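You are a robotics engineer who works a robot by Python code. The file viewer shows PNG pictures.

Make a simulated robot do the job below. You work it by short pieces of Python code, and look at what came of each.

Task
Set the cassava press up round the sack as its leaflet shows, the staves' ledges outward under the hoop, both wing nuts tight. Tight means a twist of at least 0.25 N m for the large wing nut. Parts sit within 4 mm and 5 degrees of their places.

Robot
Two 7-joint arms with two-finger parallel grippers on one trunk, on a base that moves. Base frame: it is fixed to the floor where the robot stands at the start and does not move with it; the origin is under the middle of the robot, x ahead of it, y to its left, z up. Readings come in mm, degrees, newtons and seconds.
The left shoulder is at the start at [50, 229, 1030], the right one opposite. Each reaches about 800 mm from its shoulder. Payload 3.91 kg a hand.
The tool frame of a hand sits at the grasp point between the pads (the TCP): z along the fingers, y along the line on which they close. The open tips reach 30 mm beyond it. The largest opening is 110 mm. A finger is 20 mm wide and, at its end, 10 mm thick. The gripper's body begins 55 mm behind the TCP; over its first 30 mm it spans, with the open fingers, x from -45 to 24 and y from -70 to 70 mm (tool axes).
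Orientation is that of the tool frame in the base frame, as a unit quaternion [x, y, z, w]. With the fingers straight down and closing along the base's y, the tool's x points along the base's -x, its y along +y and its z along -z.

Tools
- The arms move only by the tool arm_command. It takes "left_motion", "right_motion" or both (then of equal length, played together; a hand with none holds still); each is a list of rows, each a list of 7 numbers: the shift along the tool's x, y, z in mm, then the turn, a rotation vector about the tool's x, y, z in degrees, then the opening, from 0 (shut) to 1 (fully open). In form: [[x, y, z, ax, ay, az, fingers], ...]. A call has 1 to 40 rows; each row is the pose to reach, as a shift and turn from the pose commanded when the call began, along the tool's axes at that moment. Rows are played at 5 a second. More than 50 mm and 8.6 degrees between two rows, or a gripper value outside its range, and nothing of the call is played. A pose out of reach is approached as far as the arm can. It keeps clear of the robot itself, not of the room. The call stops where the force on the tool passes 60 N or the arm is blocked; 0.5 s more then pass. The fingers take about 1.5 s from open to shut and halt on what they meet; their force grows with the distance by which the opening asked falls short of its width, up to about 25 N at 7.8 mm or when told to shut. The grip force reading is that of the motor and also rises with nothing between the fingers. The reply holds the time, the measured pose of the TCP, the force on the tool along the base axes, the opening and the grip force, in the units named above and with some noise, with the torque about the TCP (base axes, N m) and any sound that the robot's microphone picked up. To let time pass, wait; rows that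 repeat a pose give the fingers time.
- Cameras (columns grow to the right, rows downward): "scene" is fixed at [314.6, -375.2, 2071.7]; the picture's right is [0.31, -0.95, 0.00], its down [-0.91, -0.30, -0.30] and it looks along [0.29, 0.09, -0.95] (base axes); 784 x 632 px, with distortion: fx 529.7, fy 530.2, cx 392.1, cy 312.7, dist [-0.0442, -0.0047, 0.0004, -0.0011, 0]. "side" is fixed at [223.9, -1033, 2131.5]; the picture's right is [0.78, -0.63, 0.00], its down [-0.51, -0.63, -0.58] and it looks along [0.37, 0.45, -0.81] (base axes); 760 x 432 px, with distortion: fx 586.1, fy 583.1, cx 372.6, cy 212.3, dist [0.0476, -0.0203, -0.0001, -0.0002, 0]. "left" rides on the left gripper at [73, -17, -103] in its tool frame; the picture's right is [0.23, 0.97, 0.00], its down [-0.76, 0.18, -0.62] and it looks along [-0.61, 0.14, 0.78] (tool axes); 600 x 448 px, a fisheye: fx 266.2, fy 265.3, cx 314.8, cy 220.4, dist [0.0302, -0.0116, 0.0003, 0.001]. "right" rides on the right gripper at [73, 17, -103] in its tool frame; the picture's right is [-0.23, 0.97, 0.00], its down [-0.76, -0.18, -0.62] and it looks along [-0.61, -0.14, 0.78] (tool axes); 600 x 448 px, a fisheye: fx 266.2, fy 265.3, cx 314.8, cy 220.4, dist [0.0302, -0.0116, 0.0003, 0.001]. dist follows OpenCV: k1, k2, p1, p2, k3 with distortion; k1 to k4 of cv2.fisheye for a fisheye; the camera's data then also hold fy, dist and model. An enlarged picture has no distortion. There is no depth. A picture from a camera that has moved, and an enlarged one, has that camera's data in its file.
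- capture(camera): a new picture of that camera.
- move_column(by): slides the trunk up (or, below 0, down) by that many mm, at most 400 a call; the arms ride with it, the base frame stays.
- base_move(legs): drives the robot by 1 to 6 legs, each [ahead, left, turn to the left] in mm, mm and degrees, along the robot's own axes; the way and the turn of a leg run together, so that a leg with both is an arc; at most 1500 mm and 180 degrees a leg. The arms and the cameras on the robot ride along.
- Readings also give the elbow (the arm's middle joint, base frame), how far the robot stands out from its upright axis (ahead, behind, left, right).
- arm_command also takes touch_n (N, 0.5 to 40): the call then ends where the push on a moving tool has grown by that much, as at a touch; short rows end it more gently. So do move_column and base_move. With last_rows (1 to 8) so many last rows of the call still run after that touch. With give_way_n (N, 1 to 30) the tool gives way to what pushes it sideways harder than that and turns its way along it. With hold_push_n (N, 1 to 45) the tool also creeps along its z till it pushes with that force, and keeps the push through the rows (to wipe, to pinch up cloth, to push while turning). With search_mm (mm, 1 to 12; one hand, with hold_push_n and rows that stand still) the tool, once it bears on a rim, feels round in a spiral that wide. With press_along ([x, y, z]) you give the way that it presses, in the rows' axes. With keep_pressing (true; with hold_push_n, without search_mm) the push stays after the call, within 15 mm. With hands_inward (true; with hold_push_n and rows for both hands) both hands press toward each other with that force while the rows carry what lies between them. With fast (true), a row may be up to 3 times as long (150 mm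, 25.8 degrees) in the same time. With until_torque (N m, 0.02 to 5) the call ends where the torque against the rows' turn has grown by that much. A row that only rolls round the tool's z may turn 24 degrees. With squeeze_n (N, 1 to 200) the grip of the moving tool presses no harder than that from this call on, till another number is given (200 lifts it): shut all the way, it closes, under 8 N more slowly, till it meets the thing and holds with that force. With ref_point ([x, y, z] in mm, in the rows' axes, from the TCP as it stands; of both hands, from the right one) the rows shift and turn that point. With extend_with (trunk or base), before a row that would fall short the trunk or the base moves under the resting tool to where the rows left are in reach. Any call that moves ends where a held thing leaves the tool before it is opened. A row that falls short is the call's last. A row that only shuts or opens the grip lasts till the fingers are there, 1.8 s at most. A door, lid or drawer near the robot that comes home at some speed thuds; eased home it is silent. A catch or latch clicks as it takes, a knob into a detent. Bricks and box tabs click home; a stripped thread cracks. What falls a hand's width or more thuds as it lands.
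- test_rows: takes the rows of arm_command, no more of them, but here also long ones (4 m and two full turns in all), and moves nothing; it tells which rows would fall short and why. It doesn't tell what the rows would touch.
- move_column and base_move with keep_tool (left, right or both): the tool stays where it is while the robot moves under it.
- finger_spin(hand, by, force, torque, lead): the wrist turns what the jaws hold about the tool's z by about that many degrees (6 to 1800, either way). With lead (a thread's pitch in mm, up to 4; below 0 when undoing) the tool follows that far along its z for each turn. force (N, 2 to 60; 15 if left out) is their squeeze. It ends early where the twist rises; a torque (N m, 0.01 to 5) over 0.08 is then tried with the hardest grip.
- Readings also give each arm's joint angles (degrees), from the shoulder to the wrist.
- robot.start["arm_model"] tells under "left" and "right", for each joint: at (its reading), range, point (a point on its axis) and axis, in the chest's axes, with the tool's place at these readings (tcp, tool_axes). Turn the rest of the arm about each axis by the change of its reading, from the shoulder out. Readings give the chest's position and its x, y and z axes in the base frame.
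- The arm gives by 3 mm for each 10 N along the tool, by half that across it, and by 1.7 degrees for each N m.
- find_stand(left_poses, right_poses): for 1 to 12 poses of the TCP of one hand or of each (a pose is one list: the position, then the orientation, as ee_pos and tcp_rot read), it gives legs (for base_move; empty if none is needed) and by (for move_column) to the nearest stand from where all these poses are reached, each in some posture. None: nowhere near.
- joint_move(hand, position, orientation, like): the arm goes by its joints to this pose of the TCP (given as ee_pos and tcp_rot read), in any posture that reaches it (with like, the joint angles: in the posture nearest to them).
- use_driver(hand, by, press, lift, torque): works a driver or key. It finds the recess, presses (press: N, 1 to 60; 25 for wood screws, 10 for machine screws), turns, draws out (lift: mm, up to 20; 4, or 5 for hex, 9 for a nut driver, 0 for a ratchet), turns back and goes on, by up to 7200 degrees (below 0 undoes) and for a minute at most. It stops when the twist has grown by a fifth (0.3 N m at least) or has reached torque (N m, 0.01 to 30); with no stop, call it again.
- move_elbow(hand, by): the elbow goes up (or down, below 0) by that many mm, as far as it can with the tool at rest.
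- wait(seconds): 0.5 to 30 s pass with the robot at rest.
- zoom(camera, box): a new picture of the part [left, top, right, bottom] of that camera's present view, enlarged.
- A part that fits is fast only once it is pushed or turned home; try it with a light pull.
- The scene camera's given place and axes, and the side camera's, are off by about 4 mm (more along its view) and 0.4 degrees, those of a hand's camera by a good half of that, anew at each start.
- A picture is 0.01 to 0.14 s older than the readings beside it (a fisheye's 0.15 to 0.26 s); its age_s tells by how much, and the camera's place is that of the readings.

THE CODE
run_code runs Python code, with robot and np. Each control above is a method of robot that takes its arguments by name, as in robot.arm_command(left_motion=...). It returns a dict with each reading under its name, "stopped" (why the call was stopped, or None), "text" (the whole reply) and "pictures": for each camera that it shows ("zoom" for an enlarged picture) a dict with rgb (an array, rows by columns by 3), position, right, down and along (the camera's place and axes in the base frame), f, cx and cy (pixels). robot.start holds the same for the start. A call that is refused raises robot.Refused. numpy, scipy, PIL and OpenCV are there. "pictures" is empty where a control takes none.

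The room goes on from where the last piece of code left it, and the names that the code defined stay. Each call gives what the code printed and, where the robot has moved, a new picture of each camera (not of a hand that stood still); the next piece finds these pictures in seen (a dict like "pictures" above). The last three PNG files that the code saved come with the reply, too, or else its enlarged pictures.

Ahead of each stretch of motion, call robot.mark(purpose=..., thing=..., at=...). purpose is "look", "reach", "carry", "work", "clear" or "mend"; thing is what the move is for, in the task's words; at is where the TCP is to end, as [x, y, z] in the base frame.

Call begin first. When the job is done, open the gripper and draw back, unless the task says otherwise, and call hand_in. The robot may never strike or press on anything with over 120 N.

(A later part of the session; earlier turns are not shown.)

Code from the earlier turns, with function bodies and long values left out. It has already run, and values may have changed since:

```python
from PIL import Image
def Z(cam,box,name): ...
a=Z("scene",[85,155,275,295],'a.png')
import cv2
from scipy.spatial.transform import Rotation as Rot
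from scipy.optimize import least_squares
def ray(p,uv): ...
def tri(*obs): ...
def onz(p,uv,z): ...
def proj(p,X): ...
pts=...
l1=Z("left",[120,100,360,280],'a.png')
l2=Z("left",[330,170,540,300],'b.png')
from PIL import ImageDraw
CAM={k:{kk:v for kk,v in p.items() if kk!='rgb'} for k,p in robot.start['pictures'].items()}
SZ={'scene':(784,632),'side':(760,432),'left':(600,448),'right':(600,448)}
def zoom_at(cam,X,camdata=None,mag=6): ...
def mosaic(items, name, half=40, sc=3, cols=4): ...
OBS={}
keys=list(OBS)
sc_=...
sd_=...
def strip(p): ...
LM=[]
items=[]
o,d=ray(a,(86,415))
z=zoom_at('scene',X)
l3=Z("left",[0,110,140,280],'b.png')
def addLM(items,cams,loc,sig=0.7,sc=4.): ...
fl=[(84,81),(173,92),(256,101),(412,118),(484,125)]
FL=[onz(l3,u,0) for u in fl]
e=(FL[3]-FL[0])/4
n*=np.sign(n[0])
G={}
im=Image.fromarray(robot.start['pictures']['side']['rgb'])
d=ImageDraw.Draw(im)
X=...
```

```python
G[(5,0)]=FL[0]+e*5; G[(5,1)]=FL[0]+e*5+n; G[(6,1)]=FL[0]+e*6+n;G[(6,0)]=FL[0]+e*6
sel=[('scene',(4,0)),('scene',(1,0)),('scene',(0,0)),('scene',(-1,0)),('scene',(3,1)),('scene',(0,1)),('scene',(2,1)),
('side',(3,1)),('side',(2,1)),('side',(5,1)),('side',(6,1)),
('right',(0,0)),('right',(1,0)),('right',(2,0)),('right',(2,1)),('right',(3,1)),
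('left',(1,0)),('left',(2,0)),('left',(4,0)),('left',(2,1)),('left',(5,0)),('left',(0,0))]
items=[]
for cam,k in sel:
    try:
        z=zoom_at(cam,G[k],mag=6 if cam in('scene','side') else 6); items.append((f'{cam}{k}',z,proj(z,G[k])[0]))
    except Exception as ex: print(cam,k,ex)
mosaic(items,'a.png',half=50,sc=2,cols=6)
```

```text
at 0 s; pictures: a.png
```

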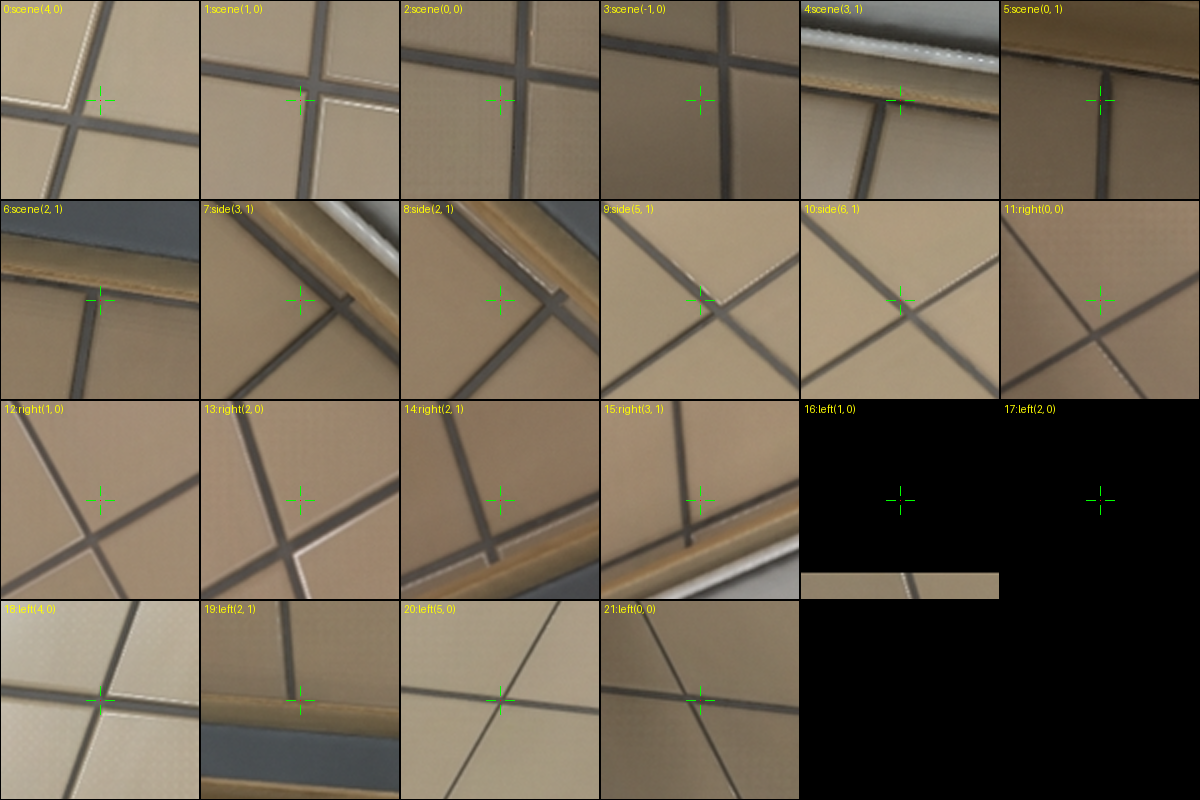

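```python
loc=[(74,122),(114,86),(121,72),(124,60),None,None,None,(141,106),(152,106),(118,114),(108,115),(96,137),(92,141),(87,151),(88,146),(87,131),None,None,(103,102),None,(101,100),(91,99)]
items2=[(('F',)+k,z,uv) for (cam,k),(lab,z,uv) in zip(sel,items)]
addLM(items2,[s[0] for s in sel],loc,sig=0.8,sc=2.)
COR={k:np.zeros(6) for k in CAM}
def axes(p):
    R=np.stack([p['right'],p['down'],p['along']],1).astype(float)
    U,_,Vt=np.linalg.svd(R); return U@Vt
def cor(p,cam=None,c=None):
    cam=cam or p['cam']; c=COR[cam] if c is None else c
    R=axes(p); q=dict(p)
    q['position']=np.array(p['position'])+R@c[:3]
    R2=R@Rot.from_rotvec(np.radians(c[3:])).as_matrix()
    q['right'],q['down'],q['along']=R2.T
    return q
GROUPS=[['rodL_top','rodR_top'],['pinFL','pinFR','pinNL','pinNR'],['cFL','cFR','cNL','cNR'],['wash1','wash2'],['nut1','nut2'],['barR','barL'],['matL_FR','matL_FL','matR_NR','matR_NL','matR_FR']]
PT={}
def BA(verbose=True):
    names=sorted({l[0] for l in LM if not isinstance(l[0],tuple)})
    X0=[]
    for k in names:
        ob=[(l[2],l[3]) for l in LM if l[0]==k]
        X0.append(PT[k] if k in PT else tri(*ob)[0])
    cams=['scene','side','left','right']
    x0=np.concatenate([np.concatenate([COR[c] for c in cams]),[251,-1046,np.radians(9.2),400],np.ravel(X0)])
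    def unpack(x):
        C={c:x[6*i:6*i+6] for i,c in enumerate(cams)}
        g=x[24:28]; P={k:x[28+3*i:31+3*i] for i,k in enumerate(names)}
        return C,g,P
    def res(x,det=False):
        C,g,P=unpack(x); r=[];dd=[]
        for k,cam,p,uv,s in LM:
            if isinstance(k,tuple):
                ee=g[3]*np.array([-np.sin(g[2]),np.cos(g[2]),0]);nn=g[3]*np.array([np.cos(g[2]),np.sin(g[2]),0])
                X=np.array([g[0],g[1],0])+ee*k[1]+nn*k[2]
            else: X=P[k]
            er=proj(cor(p,cam,C[cam]),X)[0]-uv
            r+=list(er/s); dd.append((k,cam,er))
        for c in cams:
            sp,sa=(3,0.3) if c in('scene','side') else (1.5,0.2)
            r+=list(C[c][:3]/np.array([sp,sp,sp*1.5]))+list(C[c][3:]/sa)
        for gr in GROUPS:
            zz=np.array([P[k][2] for k in gr if k in P]); r+=list((zz-zz.mean())/0.2)
        return dd if det else np.array(r)
    s=least_squares(res,x0,loss='soft_l1',f_scale=2.,x_scale='jac')
    C,g,P=unpack(s.x); COR.update(C); PT.update(P)
    if verbose:
        cov=np.linalg.inv(s.jac.T@s.jac); sd=np.sqrt(np.diag(cov))
        for i,c in enumerate(cams): print(c,np.round(C[c],2).tolist(),'+-',np.round(sd[6*i:6*i+6],2).tolist())
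        print('grid',g[:2],np.degrees(g[2]),g[3])
        for i,k in enumerate(names): print(k,P[k],sd[28+3*i:31+3*i])
        print([(k,c,np.round(e,1).tolist()) for k,c,e in res(s.x,True) if np.abs(e).max()>1.2])
BA()
```

```text
scene [-2.24, 2.6, 1.1, 0.09, 0.29, 0.16] +- [1.54, 1.86, 2.2, 0.1, 0.05, 0.11]
side [-2.41, -2.83, 0.23, 0.0, -0.13, 0.16] +- [2.19, 1.92, 2.61, 0.06, 0.08, 0.11]
left [-1.78, 1.94, -0.39, -0.05, 0.22, -0.23] +- [1.47, 1.5, 1.53, 0.09, 0.08, 0.1]
right [-0.04, -0.99, 0.02, 0.46, 0.16, 0.01] +- [1.37, 1.51, 1.64, 0.15, 0.1, 0.11]
grid [  261.1 -1055.7] 9.548746758501137 402.453717006774
barL [632.8 518.1 812.8] [2.4 2.1 1.8]
barR [677.7 252.8 812.8] [2.2 1.8 1.8]
cFL [821.3  93.6 814. ] [2.2 1.9 1.9]
cFR [ 778.6 -240.5  814. ] [2.1 1.7 1.9]
cNL [606.  121.2 814. ] [2.  1.7 1.9]
cNR [ 563.8 -212.9  814. ] [1.9 1.5 1.9]
matL_FL [890.3 591.1 787.1] [2.7 2.4 1.7]
matL_FR [956.9 198.7 787.1] [2.4 2.1 1.7]
matR_FR [ 929.  -696.4  787.1] [2.6 2.  1.7]
matR_NL [ 570.1 -353.5  787.1] [2.  1.5 1.7]
matR_NR [ 635.2 -745.6  787.1] [2.3 1.8 1.7]
nut1 [730.7 195.9 806. ] [2.2 1.7 1.7]
nut2 [681.7 187.6 806.1] [2.1 1.7 1.7]
pinFL [773.2   3.  827.2] [2.1 1.7 1.7]
pinFR [ 755.  -140.1  827.1] [2.  1.6 1.7]
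pinNL [630.4  21.3 827.2] [2.  1.5 1.6]
pinNR [ 612.1 -121.7  827.2] [1.9 1.5 1.7]
rodL_top [ 710.    74.1 1015.4] [1.9 1.7 1.9]
rodR_top [ 675.9 -193.  1015.4] [1.8 1.6 1.9]
wash1 [706.9 378.9 796. ] [2.3 1.9 1.8]
wash2 [735.9 250.1 796. ] [2.2 1.8 1.8]
[]
at 0 s; pictures: none, as the robot has not moved
```

```python
def CZ(cam,X,mag=6,camdata=None):
    return cor(zoom_at(cam,X,camdata,mag),cam)
def ctri(*obs): return tri(*[(cor(p,c),u) for p,c,u in obs])
for k in('knot','spacer','disc','ring','tray','hoop'):
    p,u,q,v=pts[k]; X,er=ctri((p,'scene',u),(q,'side',v)); PT['~'+k]=X; print(k,X,er)
def show(p,name,curves=(),pts_=(),sc=1.5,crop=None,grid=False):
    im=Image.fromarray(p['rgb'])
    x0=y0=0
    if crop is not None:
        x0,y0,x1,y1=[int(t) for t in crop]; im=im.crop((x0,y0,x1,y1))
    im=im.resize((int(im.width*sc),int(im.height*sc)),Image.BICUBIC); d=ImageDraw.Draw(im)
    cols=[(0,255,0),(255,0,255),(0,255,255),(255,255,0),(255,60,60),(255,255,255)]
    for i,cv in enumerate(curves):
        uv=(proj(p,cv)-[x0,y0]+0.5)*sc-0.5
        for u,v in uv: d.point([u,v],fill=cols[i%6])
    for X in pts_:
        u,v=(proj(p,X)[0]-[x0,y0]+0.5)*sc-0.5; d.line([u-4,v,u+4,v],fill=(255,0,0)); d.line([u,v-4,u,v+4],fill=(255,0,0))
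    if name: im.save(name)
    return im
def circ(c,r,n=180,a0=0,a1=360):
    t=np.radians(np.linspace(a0,a1,n,endpoint=False)); return np.array(c)+r*np.stack([np.cos(t),np.sin(t),0*t],1)
def seg(A,B,n=30): return np.linspace(np.array(A,float),np.array(B,float),n)
T1=CZ('scene',PT['~tray']);T2=CZ('side',PT['~tray']);R1=CZ('scene',PT['~ring']);R2=CZ('side',PT['~ring'])
show(T1,'a.png',sc=1);show(R1,'b.png',sc=1);show(R2,'c.png',sc=1.5)
```

```text
knot [ 859.4 -630.5  893.4] [1.0, 1.0]
spacer [ 640.8 -504.2  833.8] [0.1, 0.1]
disc [ 642.3 -400.   814.7] [0.6, 0.6]
ring [843.2 276.7 819.6] [0.4, 0.4]
tray [809.8 478.9 805.4] [0.6, 0.6]
hoop [ 707.2 -629.1  805.6] [0.8, 0.8]
at 0 s; pictures: a.png, b.png, c.png
```

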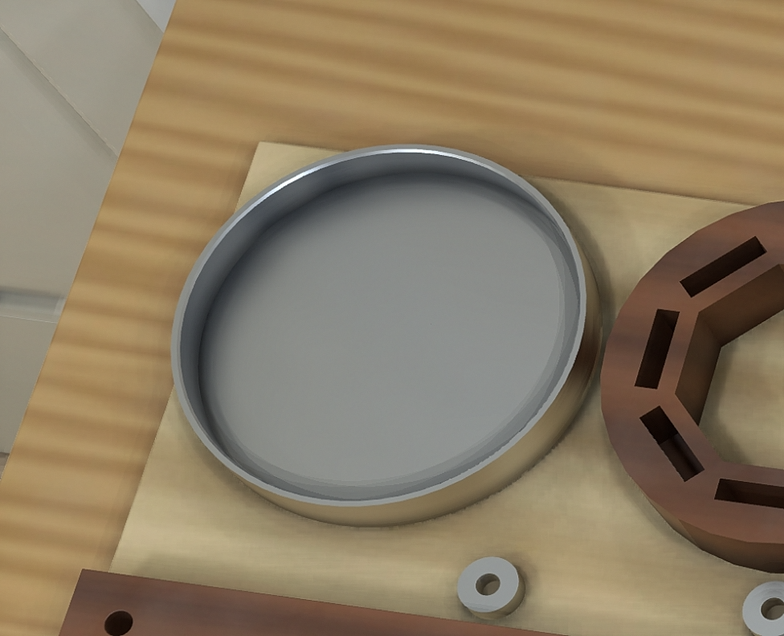

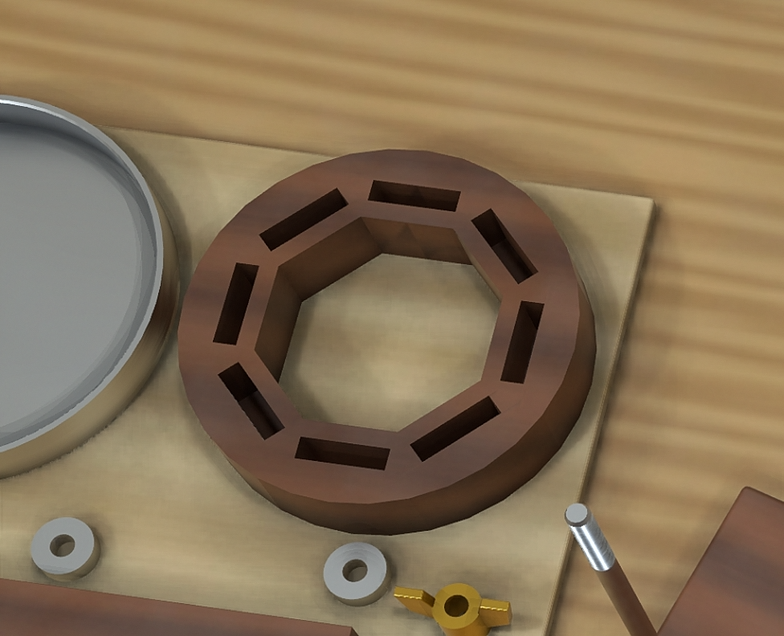

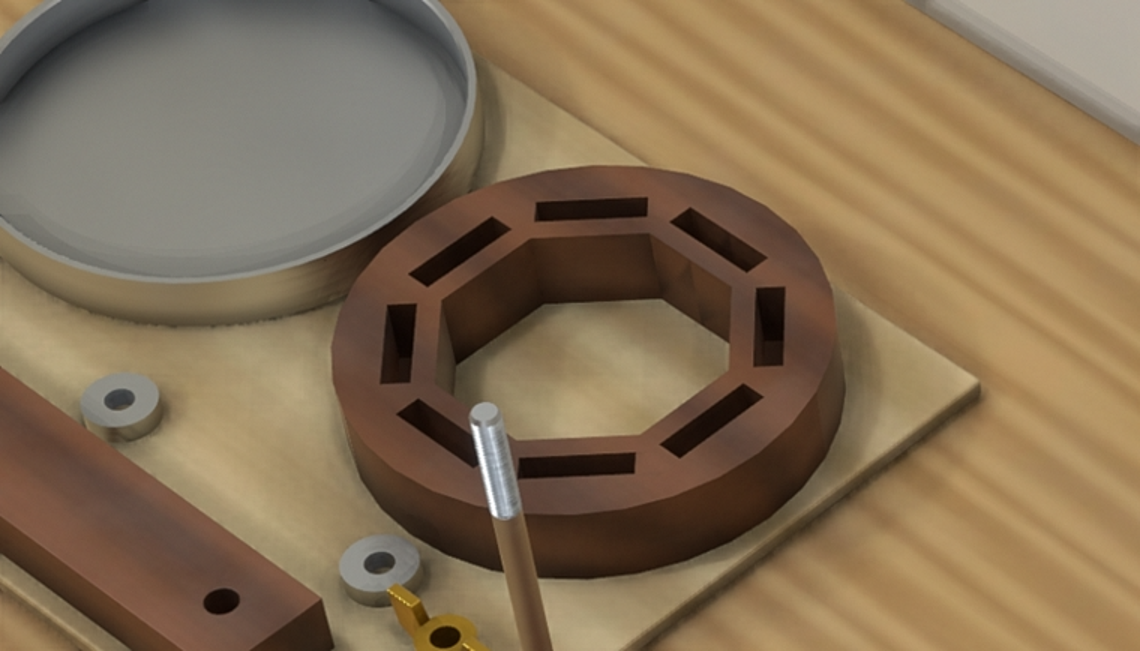

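```python
from scipy.ndimage import map_coordinates, gaussian_filter
def edgefit(imgs,model,x0,free=None,widths=(10,5,3,2),sign=0,minG=4,verbose=True,mask=None,prior=None):
    # model(x,i)-> list of polylines (N,3) for image i ; sign +1: brighter to the left normal...
    x=np.array(x0,float); free=list(range(len(x))) if free is None else list(free)
    sm=[gaussian_filter(p['rgb'].astype(float),(0.7,0.7,0)) for p in imgs]
    def P(x,i):
        return proj(imgs[i],np.concatenate(model(x,i)))
    for w in widths:
        T=[]
        for i,p in enumerate(imgs):
            cs=model(x,i); uv=[proj(p,cv) for cv in cs]
            t=np.concatenate([np.gradient(u,axis=0) for u in uv]); uv=np.concatenate(uv)
            t/=np.linalg.norm(t,axis=1,keepdims=True)+1e-9; nrm=np.stack([-t[:,1],t[:,0]],1)
            s=np.arange(-w-1,w+1.01,0.25)
            Q=uv[:,None]+s[None,:,None]*nrm[:,None]
            V=np.stack([map_coordinates(sm[i][...,ch],[Q[...,1],Q[...,0]],order=1,mode='nearest') for ch in range(3)],-1)
            D=(V[:,8:]-V[:,:-8])/2; ss=s[4:-4]
            if sign==0: g=np.linalg.norm(D,axis=-1)
            elif np.ndim(sign)==0: g=sign*D.sum(-1)/1.73
            else: g=D@np.array(sign,float)
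            g2=g*np.exp(-0.5*(ss/(1.2*w))**2)
            j=g2.argmax(1); gm=g[np.arange(len(j)),j]
            H,W=p['rgb'].shape[:2]
            ok=(gm>minG)&(j>0)&(j<len(ss)-1)&(uv[:,0]>3)&(uv[:,0]<W-4)&(uv[:,1]>3)&(uv[:,1]<H-4)
            if mask is not None: ok&=mask(i,uv)
            T.append((uv+ss[j][:,None]*nrm,nrm,ok))
        def res(y):
            xx=x.copy(); xx[free]=y
            r=[((P(xx,i)-T[i][0])*T[i][1]).sum(1)[T[i][2]] for i in range(len(imgs))]
            if prior is not None: r.append(np.atleast_1d(prior(xx)))
            return np.concatenate(r)
        s=least_squares(res,x[free],loss='cauchy',f_scale=max(0.5,w/4)); x[free]=s.x
    r=res(s.x)
    if verbose: print('fit',np.round(x,2).tolist(),'n',len(r),'inl',round(float(np.mean(np.abs(r)<1)),2),'med',round(float(np.median(np.abs(r))),2))
    return x
def rz(a): return Rot.from_euler('z',a,degrees=True).as_matrix()
def slots(c,a,rm,L,W,R=np.eye(3),ks=range(8)):
    out=[]
    for k in ks:
        M=R@rz(a+45*k); cs=np.array([[rm-W/2,-L/2,0],[rm+W/2,-L/2,0],[rm+W/2,L/2,0],[rm-W/2,L/2,0]])@M.T+np.array(c)
        for j in range(4):
            A,B=cs[j],cs[(j+1)%4]; nn=12 if j%2 else 5
            out.append(seg(A+(B-A)*0.12,B-(B-A)*0.12,nn))
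    return out
for uv in [(415,196),(524,342),(342,453),(236,304),(375,181),(461,191),(457,211),(369,200)]: print(onz(R1,uv,822))
xr=edgefit([R1,R2],lambda x,i:slots(x[:3],x[3],x[4],x[5],x[6]),[843,277,820,9,66,42,10],widths=(8,5,3,2),sign=-1)
xo=edgefit([R1,R2],lambda x,i:[circ(x[:3],x[3])],[*xr[:3],92],free=[3])
xb=edgefit([R1,R2],lambda x,i:[circ(x[:3],x[3],a0=200,a1=290)],[xr[0],xr[1],787,xo[3]],free=[2])
xt=edgefit([T1,T2],lambda x,i:[circ(x[:3],x[3]),circ(x[:3],x[4])],[809.8,478.9,808,97,94],widths=(6,3,2,1.5))
show(R1,'a.png',slots(xr[:3],*xr[3:])+[circ(xo[:3],xo[3]),circ(xb[:3],xb[3])])
show(T1,'b.png',[circ(xt[:3],xt[3]),circ(xt[:3],xt[4]),circ([xt[0],xt[1],787],xt[3])])
show(T2,'c.png',[circ(xt[:3],xt[3]),circ(xt[:3],xt[4]),circ([xt[0],xt[1],787],xt[3])])
```

```text
[906.9 286.8 822. ]
[853.4 210.8 822. ]
[777.7 265.6 822. ]
[831.1 340.9 822. ]
[908.4 307.1 822. ]
[915.8 267.9 822. ]
[905.6 265.6 822. ]
[898.5 305.7 822. ]
fit [840.42, 276.4, 828.19, 8.92, 67.11, 39.91, 6.5] n 67 inl 0.85 med 0.18
fit [840.42, 276.4, 828.19, 91.6] n 136 inl 0.68 med 0.65
fit [840.42, 276.4, 795.97, 91.6] n 194 inl 0.81 med 0.38
fit [809.49, 477.1, 809.2, 95.65, 91.85] n 687 inl 0.9 med 0.45
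at 0 s; pictures: a.png, b.png, c.png
```

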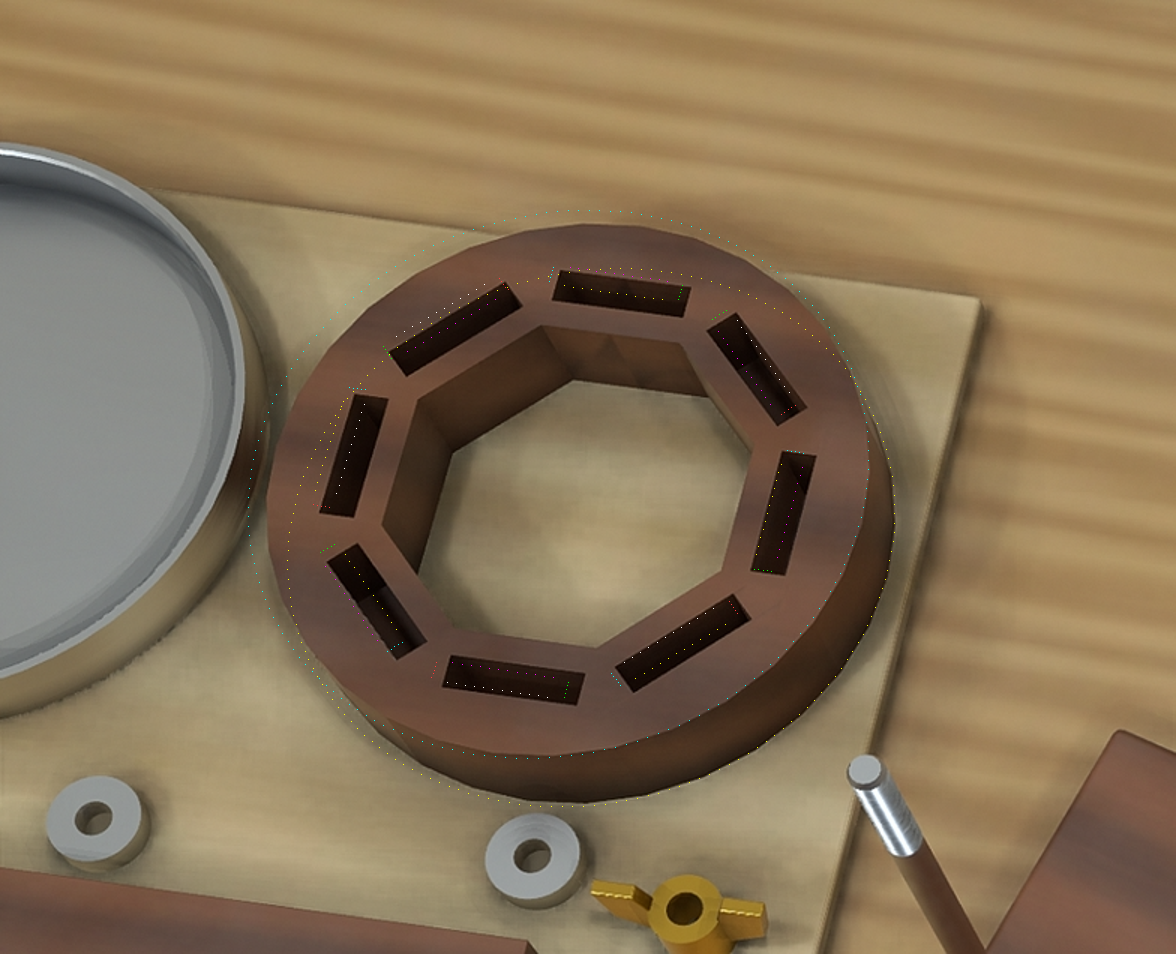

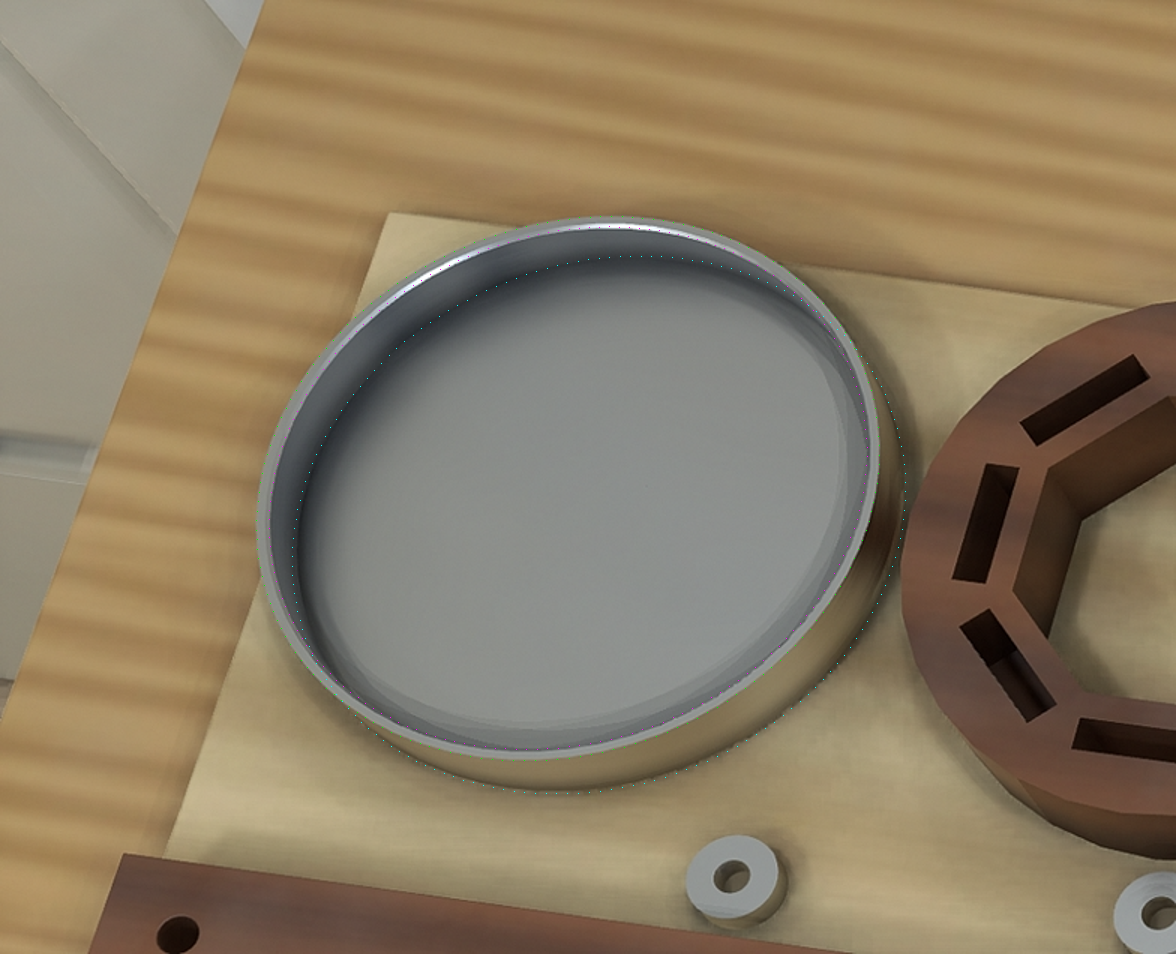

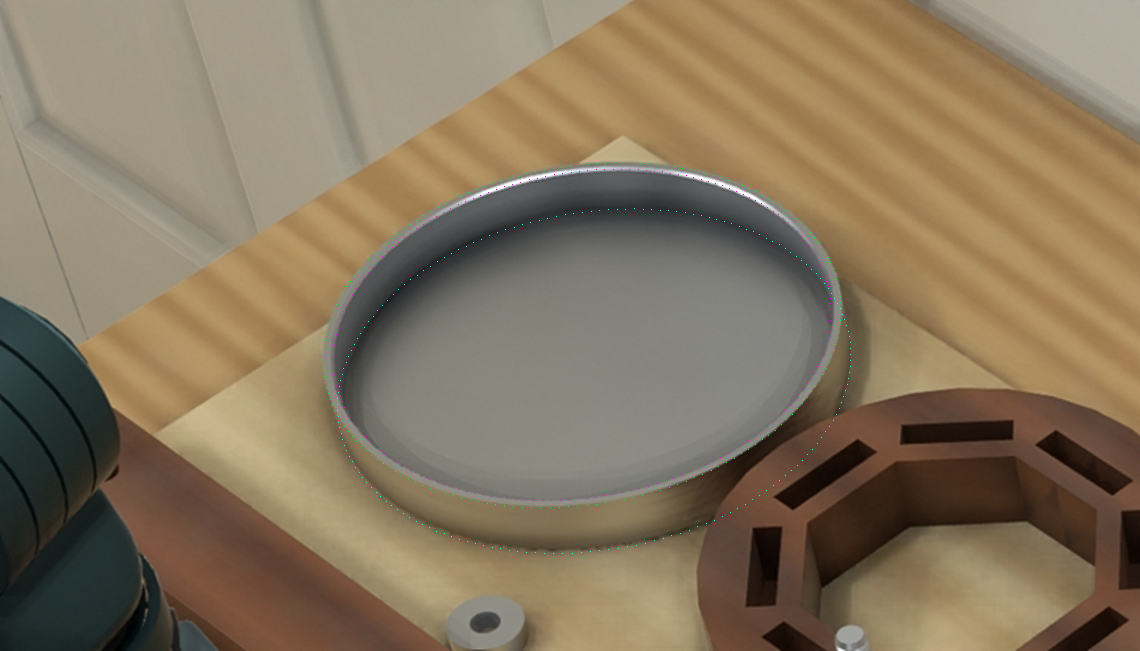

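```python
xr=edgefit([R1,R2],lambda x,i:slots(x[:3],x[3],x[4],x[5],x[6]),[843,276,821,9.5,65.5,40,10],widths=(6,4,3,2),sign=1)
xo=edgefit([R1,R2],lambda x,i:[circ(x[:3],x[3])],[*xr[:3],89],free=[3],widths=(5,3,2))
def octa(c,a,r,R=np.eye(3)):
    out=[]
    for k in range(8):
        M=R@rz(a+45*k);h=r*np.tan(np.pi/8)*0.85
        out.append(seg(M@[r,-h,0]+c,M@[r,h,0]+c,12))
    return out
xi=edgefit([R1,R2],lambda x,i:octa(x[:3],xr[3],x[3]),[*xr[:3],53],free=[3],widths=(5,3,2))
show(R1,'a.png',slots(xr[:3],*xr[3:])+[circ(xo[:3],xo[3]),circ([xo[0],xo[1],787],xo[3])]+octa(xr[:3],xr[3],xi[3])+octa(np.array([xr[0],xr[1],787]),xr[3],xi[3]))
S1=CZ('scene',[790,-460,840]);S2=CZ('side',[790,-460,840])
show(S1,'b.png');show(S2,'c.png')
```

```text
fit [843.34, 277.68, 819.7, 9.55, 65.77, 40.72, 10.6] n 542 inl 1.0 med 0.24
fit [843.34, 277.68, 819.7, 89.41] n 353 inl 0.99 med 0.24
fit [843.34, 277.68, 819.7, 51.83] n 174 inl 0.98 med 0.02
at 0 s; pictures: a.png, b.png, c.png
```

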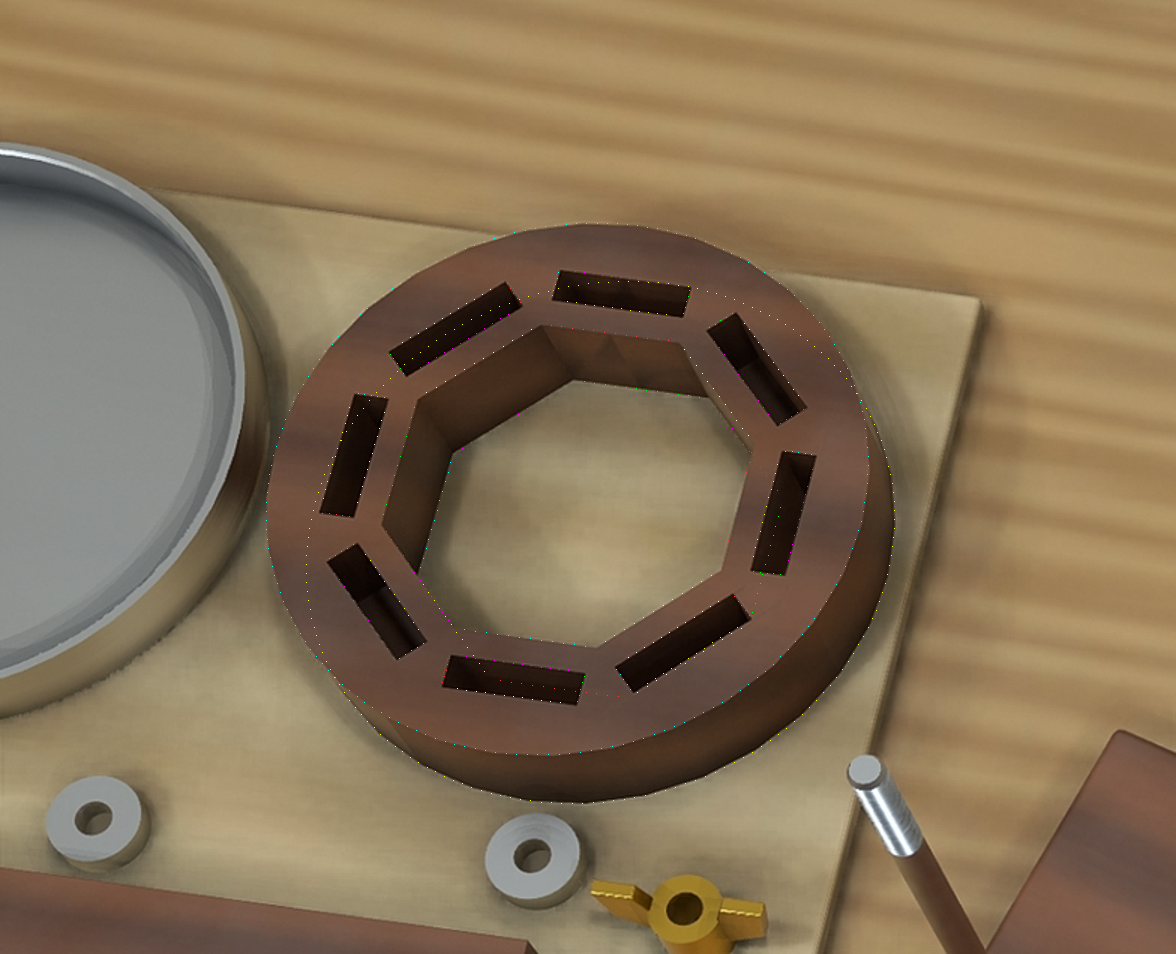

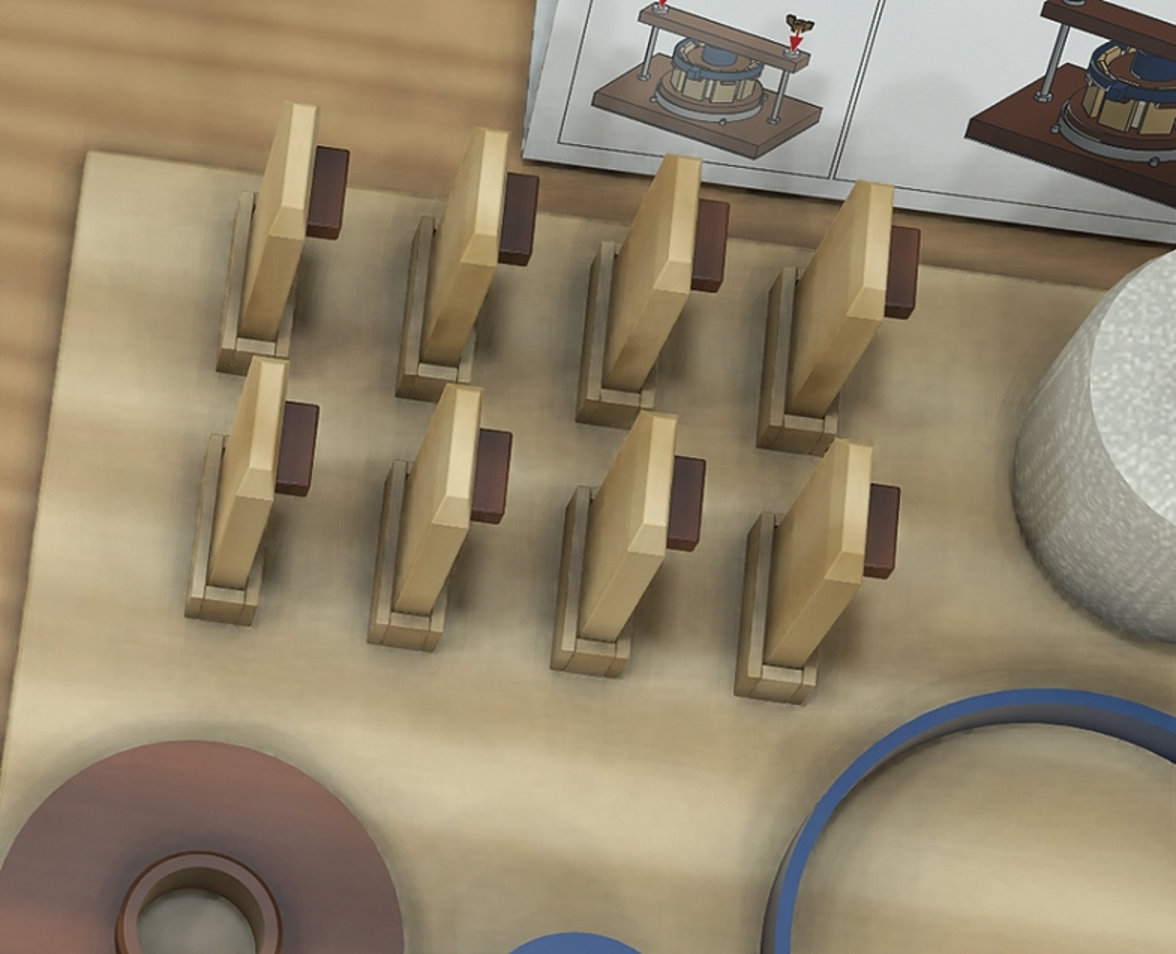

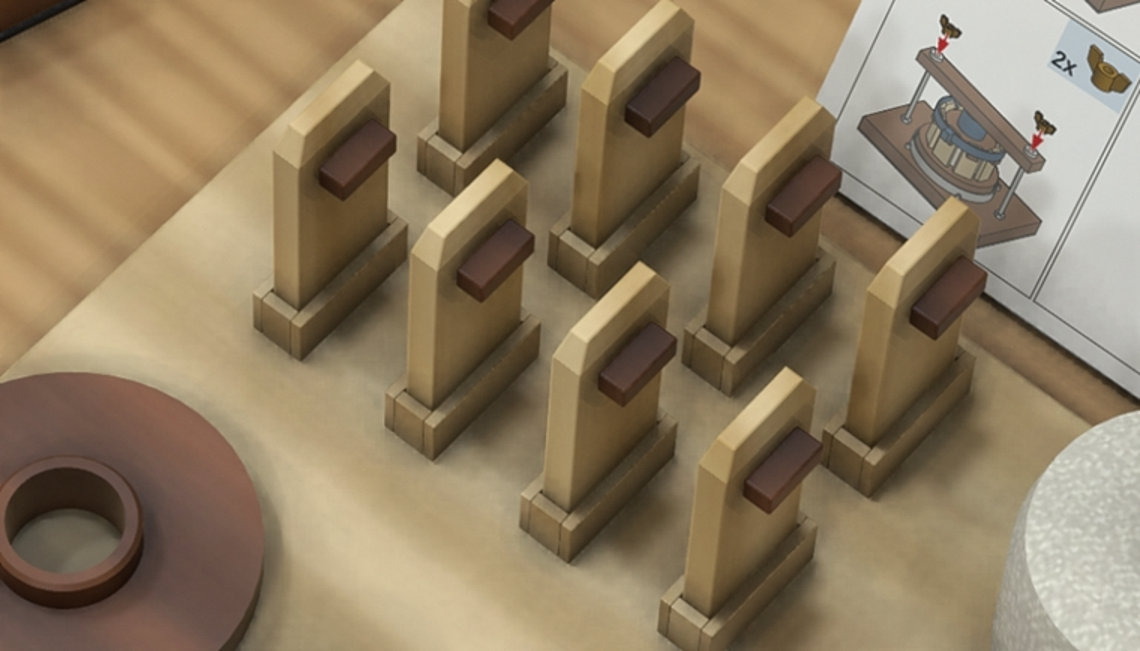

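```python
def q15(u): return ((np.array(u)+0.5)/1.5-0.5)
a0=9.55
def loc9(X): return rz(-a0)@X
for nm,u,v in [('top near -ledge side',(273,470),(306,137)),('top near back',(249,468),(288,122)),('top far ledge',(285,363),(376,72)),('top far back',(260,360),(358,60)),
 ('sh near back',(236,496),(274,152)),('sh near ledge',(272,499),(297,168)),('ledge near out',(308,486),(343,181)),('ledge far out',(319,406),(396,135)),('ledge near out bottom',(305,495),(343,199)),
 ('bottom near back at holder',(209,584),(275,292)),('bottom near ledge at holder',(244,588),(298,309)),('holder near back top',(186,594),(253,294)),('holder near back bot',(184,616),(254,329))]:
    X,er=tri((S1,q15(u)),(S2,q15(v))); print(nm,X,loc9(X),er)
D1=CZ('scene',[660,-470,810]);D2=CZ('side',[660,-470,810]);H1=CZ('scene',[707,-629,805]);H2=CZ('side',[707,-629,805]);K1=CZ('scene',[859,-630,850]);K2=CZ('side',[859,-630,850])
def side_by(ims,name):
    W=sum(i.width for i in ims);H=max(i.height for i in ims);M=Image.new('RGB',(W,H));x=0
    for i in ims: M.paste(i,(x,0));x+=i.width
    M.save(name)
side_by([show(D1,None,sc=1),show(D2,None,sc=1)],'a.png')
side_by([show(H1,None,sc=1),show(H2,None,sc=1)],'b.png')
side_by([show(K1,None,sc=1),show(K2,None,sc=1)],'c.png')
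```

```text
top near -ledge side [ 746.9 -382.2  891.2] [ 673.1 -500.9  891.2] [0.1, 0.1]
top near back [ 745.  -376.1  893.2] [ 672.3 -494.5  893.2] [0.2, 0.2]
top far ledge [ 777.  -377.   890.2] [ 703.7 -500.7  890.2] [0.1, 0.1]
top far back [ 775.8 -370.5  890.1] [ 703.6 -494.   890.1] [0.2, 0.2]
sh near back [ 740.9 -375.   880.8] [ 668.4 -492.8  880.8] [0.1, 0.1]
sh near ledge [ 742.1 -384.3  882.5] [ 668.  -502.1  882.5] [0.2, 0.2]
ledge near out [ 751.7 -392.5  875.5] [ 676.1 -511.8  875.5] [0.4, 0.4]
ledge far out [ 774.5 -389.1  874. ] [ 699.2 -512.2  874. ] [0.0, 0.0]
ledge near out bottom [ 752.  -392.5  866.3] [ 676.5 -511.9  866.3] [0.0, 0.0]
bottom near back at holder [ 740.4 -375.2  806.5] [ 667.9 -492.8  806.5] [0.1, 0.1]
bottom near ledge at holder [ 741.6 -384.8  807.9] [ 667.5 -502.5  807.9] [0.1, 0.1]
holder near back top [ 736.5 -369.8  803. ] [ 664.9 -486.9  803. ] [0.1, 0.1]
holder near back bot [ 735.8 -371.1  785.7] [ 664.  -488.   785.7] [0.2, 0.2]
at 0 s; pictures: a.png, b.png, c.png
```

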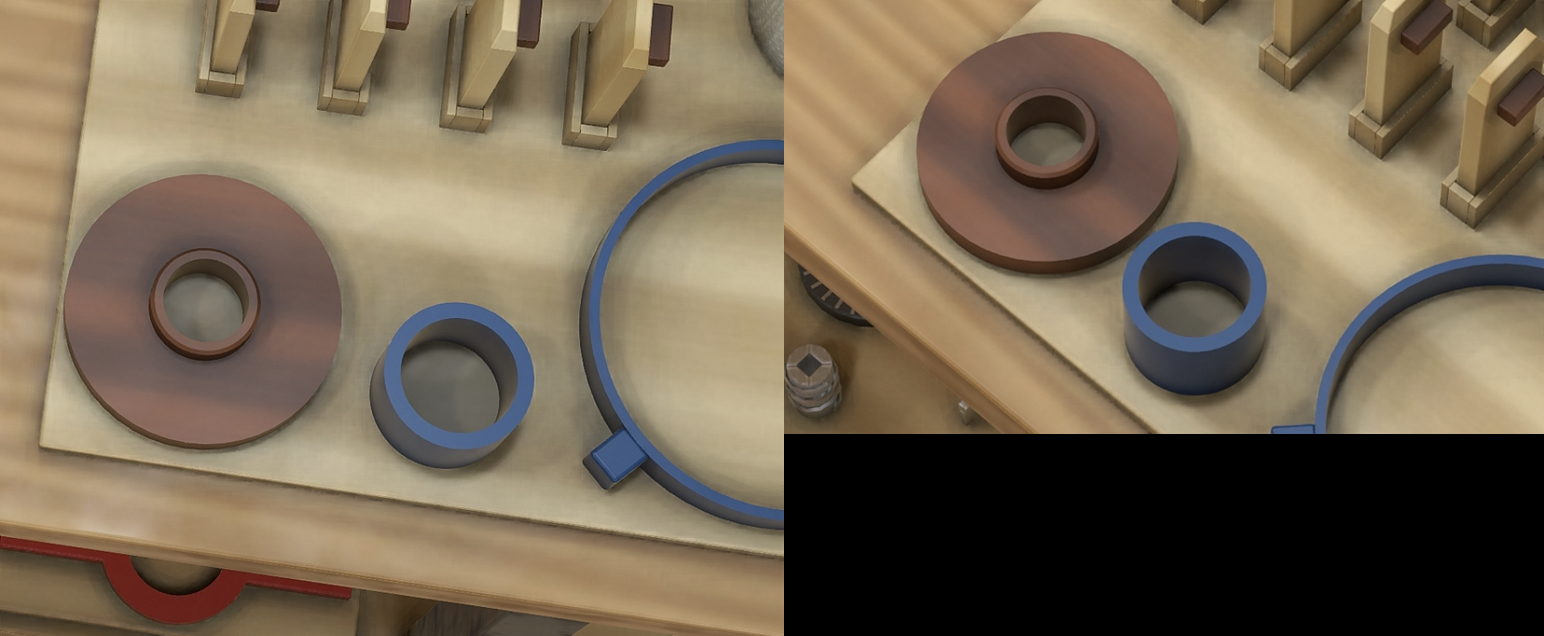

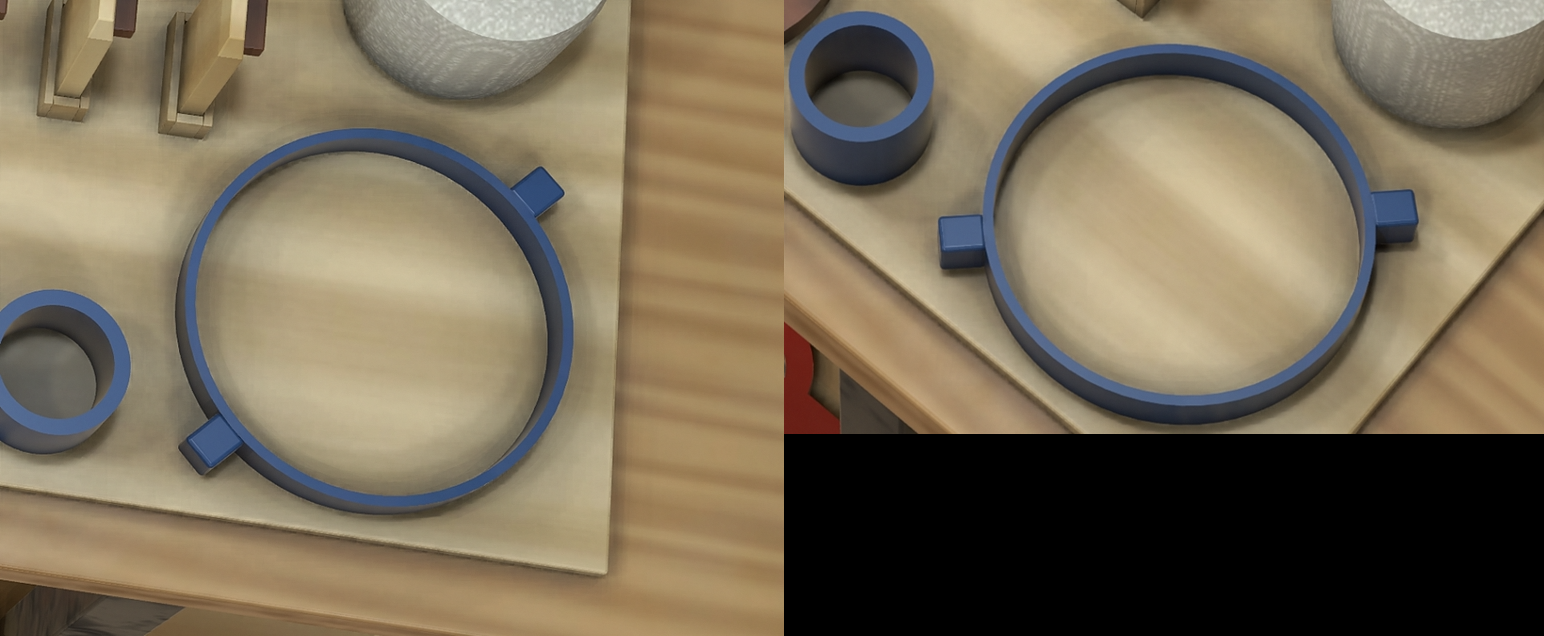

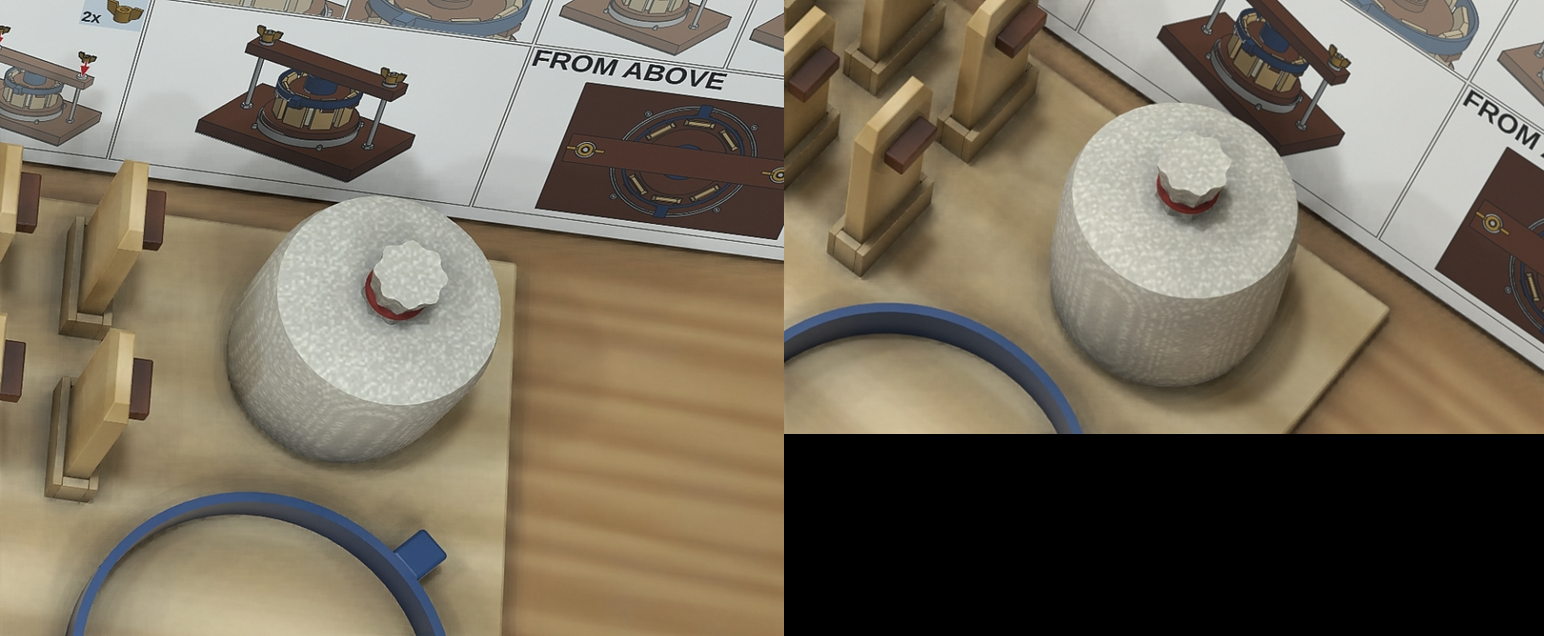

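```python
two=lambda x,i:[circ(x[:3],x[3]),circ(x[:3],x[4])]
one=lambda x,i:[circ(x[:3],x[3])]
xsp=edgefit([D1,D2],two,[640.8,-504.2,833,30,23],widths=(6,3,2))
xdc=edgefit([D1,D2],one,[642.3,-400,811,17],widths=(6,3,2))
xdc2=edgefit([D1,D2],one,[*xdc[:3],20],free=[3],widths=(2,2))
xdd=edgefit([D1,D2],one,[642.3,-400,799,57],widths=(6,3,2))
xh=edgefit([H1,H2],two,[707.2,-629.1,805,80,75.5],widths=(6,3,2))
print(tri((K1,(389,301)),(K2,(1184-784,200))), tri((K1,(411,276)),(K2,(1193-784,166))))
xk=edgefit([K1,K2],one,[859,-631,868,46],widths=(8,5,3,2))
for nm,u,v in [('lug1',(215,442),(963-784,231)),('lug2',(538,193),(1394-784,207)),('l1c1',(187,441),(941-784,217)),('l1c2',(211,467),(943-784,248)),('l2c1',(542,167),(1413-784,190)),('l2c2',(564,194),(1417-784,220))]:
    print(nm,*tri((H1,u),(H2,v)))
cv=two(xsp,0)+one(xdc,0)+one(xdc2,0)+one(xdd,0)+[circ([xdd[0],xdd[1],787],xdd[3]),circ([xsp[0],xsp[1],787],xsp[3]),circ([xdd[0],xdd[1],xdd[2]],22)]
side_by([show(D1,None,cv,sc=1.5,crop=(30,150,560,500)),show(D2,None,cv,sc=1.5,crop=(100,0,520,420))],'a.png')
cv=two(xh,0)+[circ([xh[0],xh[1],787],xh[3])]
side_by([show(H1,None,cv,sc=1.5,crop=(150,100,620,550)),show(H2,None,cv,sc=1.5,crop=(130,0,660,434))],'b.png')
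cv=one(xk,0)+[circ([xk[0],xk[1],787],46),circ([xk[0],xk[1],828],50),circ([xk[0],xk[1],895],15)]
side_by([show(K1,None,cv,sc=2,crop=(200,170,530,490)),show(K2,None,cv,sc=2,crop=(240,80,560,410))],'c.png')
```

```text
fit [640.49, -504.7, 828.66, 29.88, 23.35] n 720 inl 1.0 med 0.23
fit [642.78, -400.35, 813.61, 17.38] n 359 inl 1.0 med 0.23
fit [642.78, -400.35, 813.61, 20.87] n 360 inl 1.0 med 0.14
fit [642.78, -400.33, 801.57, 56.81] n 350 inl 0.98 med 0.2
fit [706.66, -628.19, 807.14, 79.73, 75.43] n 718 inl 0.99 med 0.23
(array([ 857.6, -629.6,  868.9]), [0.0, 0.0]) (array([ 857.6, -629.6,  897.2]), [0.3, 0.3])
fit [858.25, -629.11, 869.09, 45.79] n 359 inl 0.98 med 0.24
lug1 [ 634.4 -577.1  807.4] [0.6, 0.6]
lug2 [ 777.9 -679.9  807. ] [0.3, 0.3]
l1c1 [ 631.7 -566.3  806.4] [0.7, 0.7]
l1c2 [ 623.5 -577.9  808. ] [0.3, 0.3]
l2c1 [ 789.5 -679.2  806.5] [0.2, 0.2]
l2c2 [ 780.7 -690.1  807.8] [0.4, 0.4]
at 0 s; pictures: a.png, b.png, c.png
```

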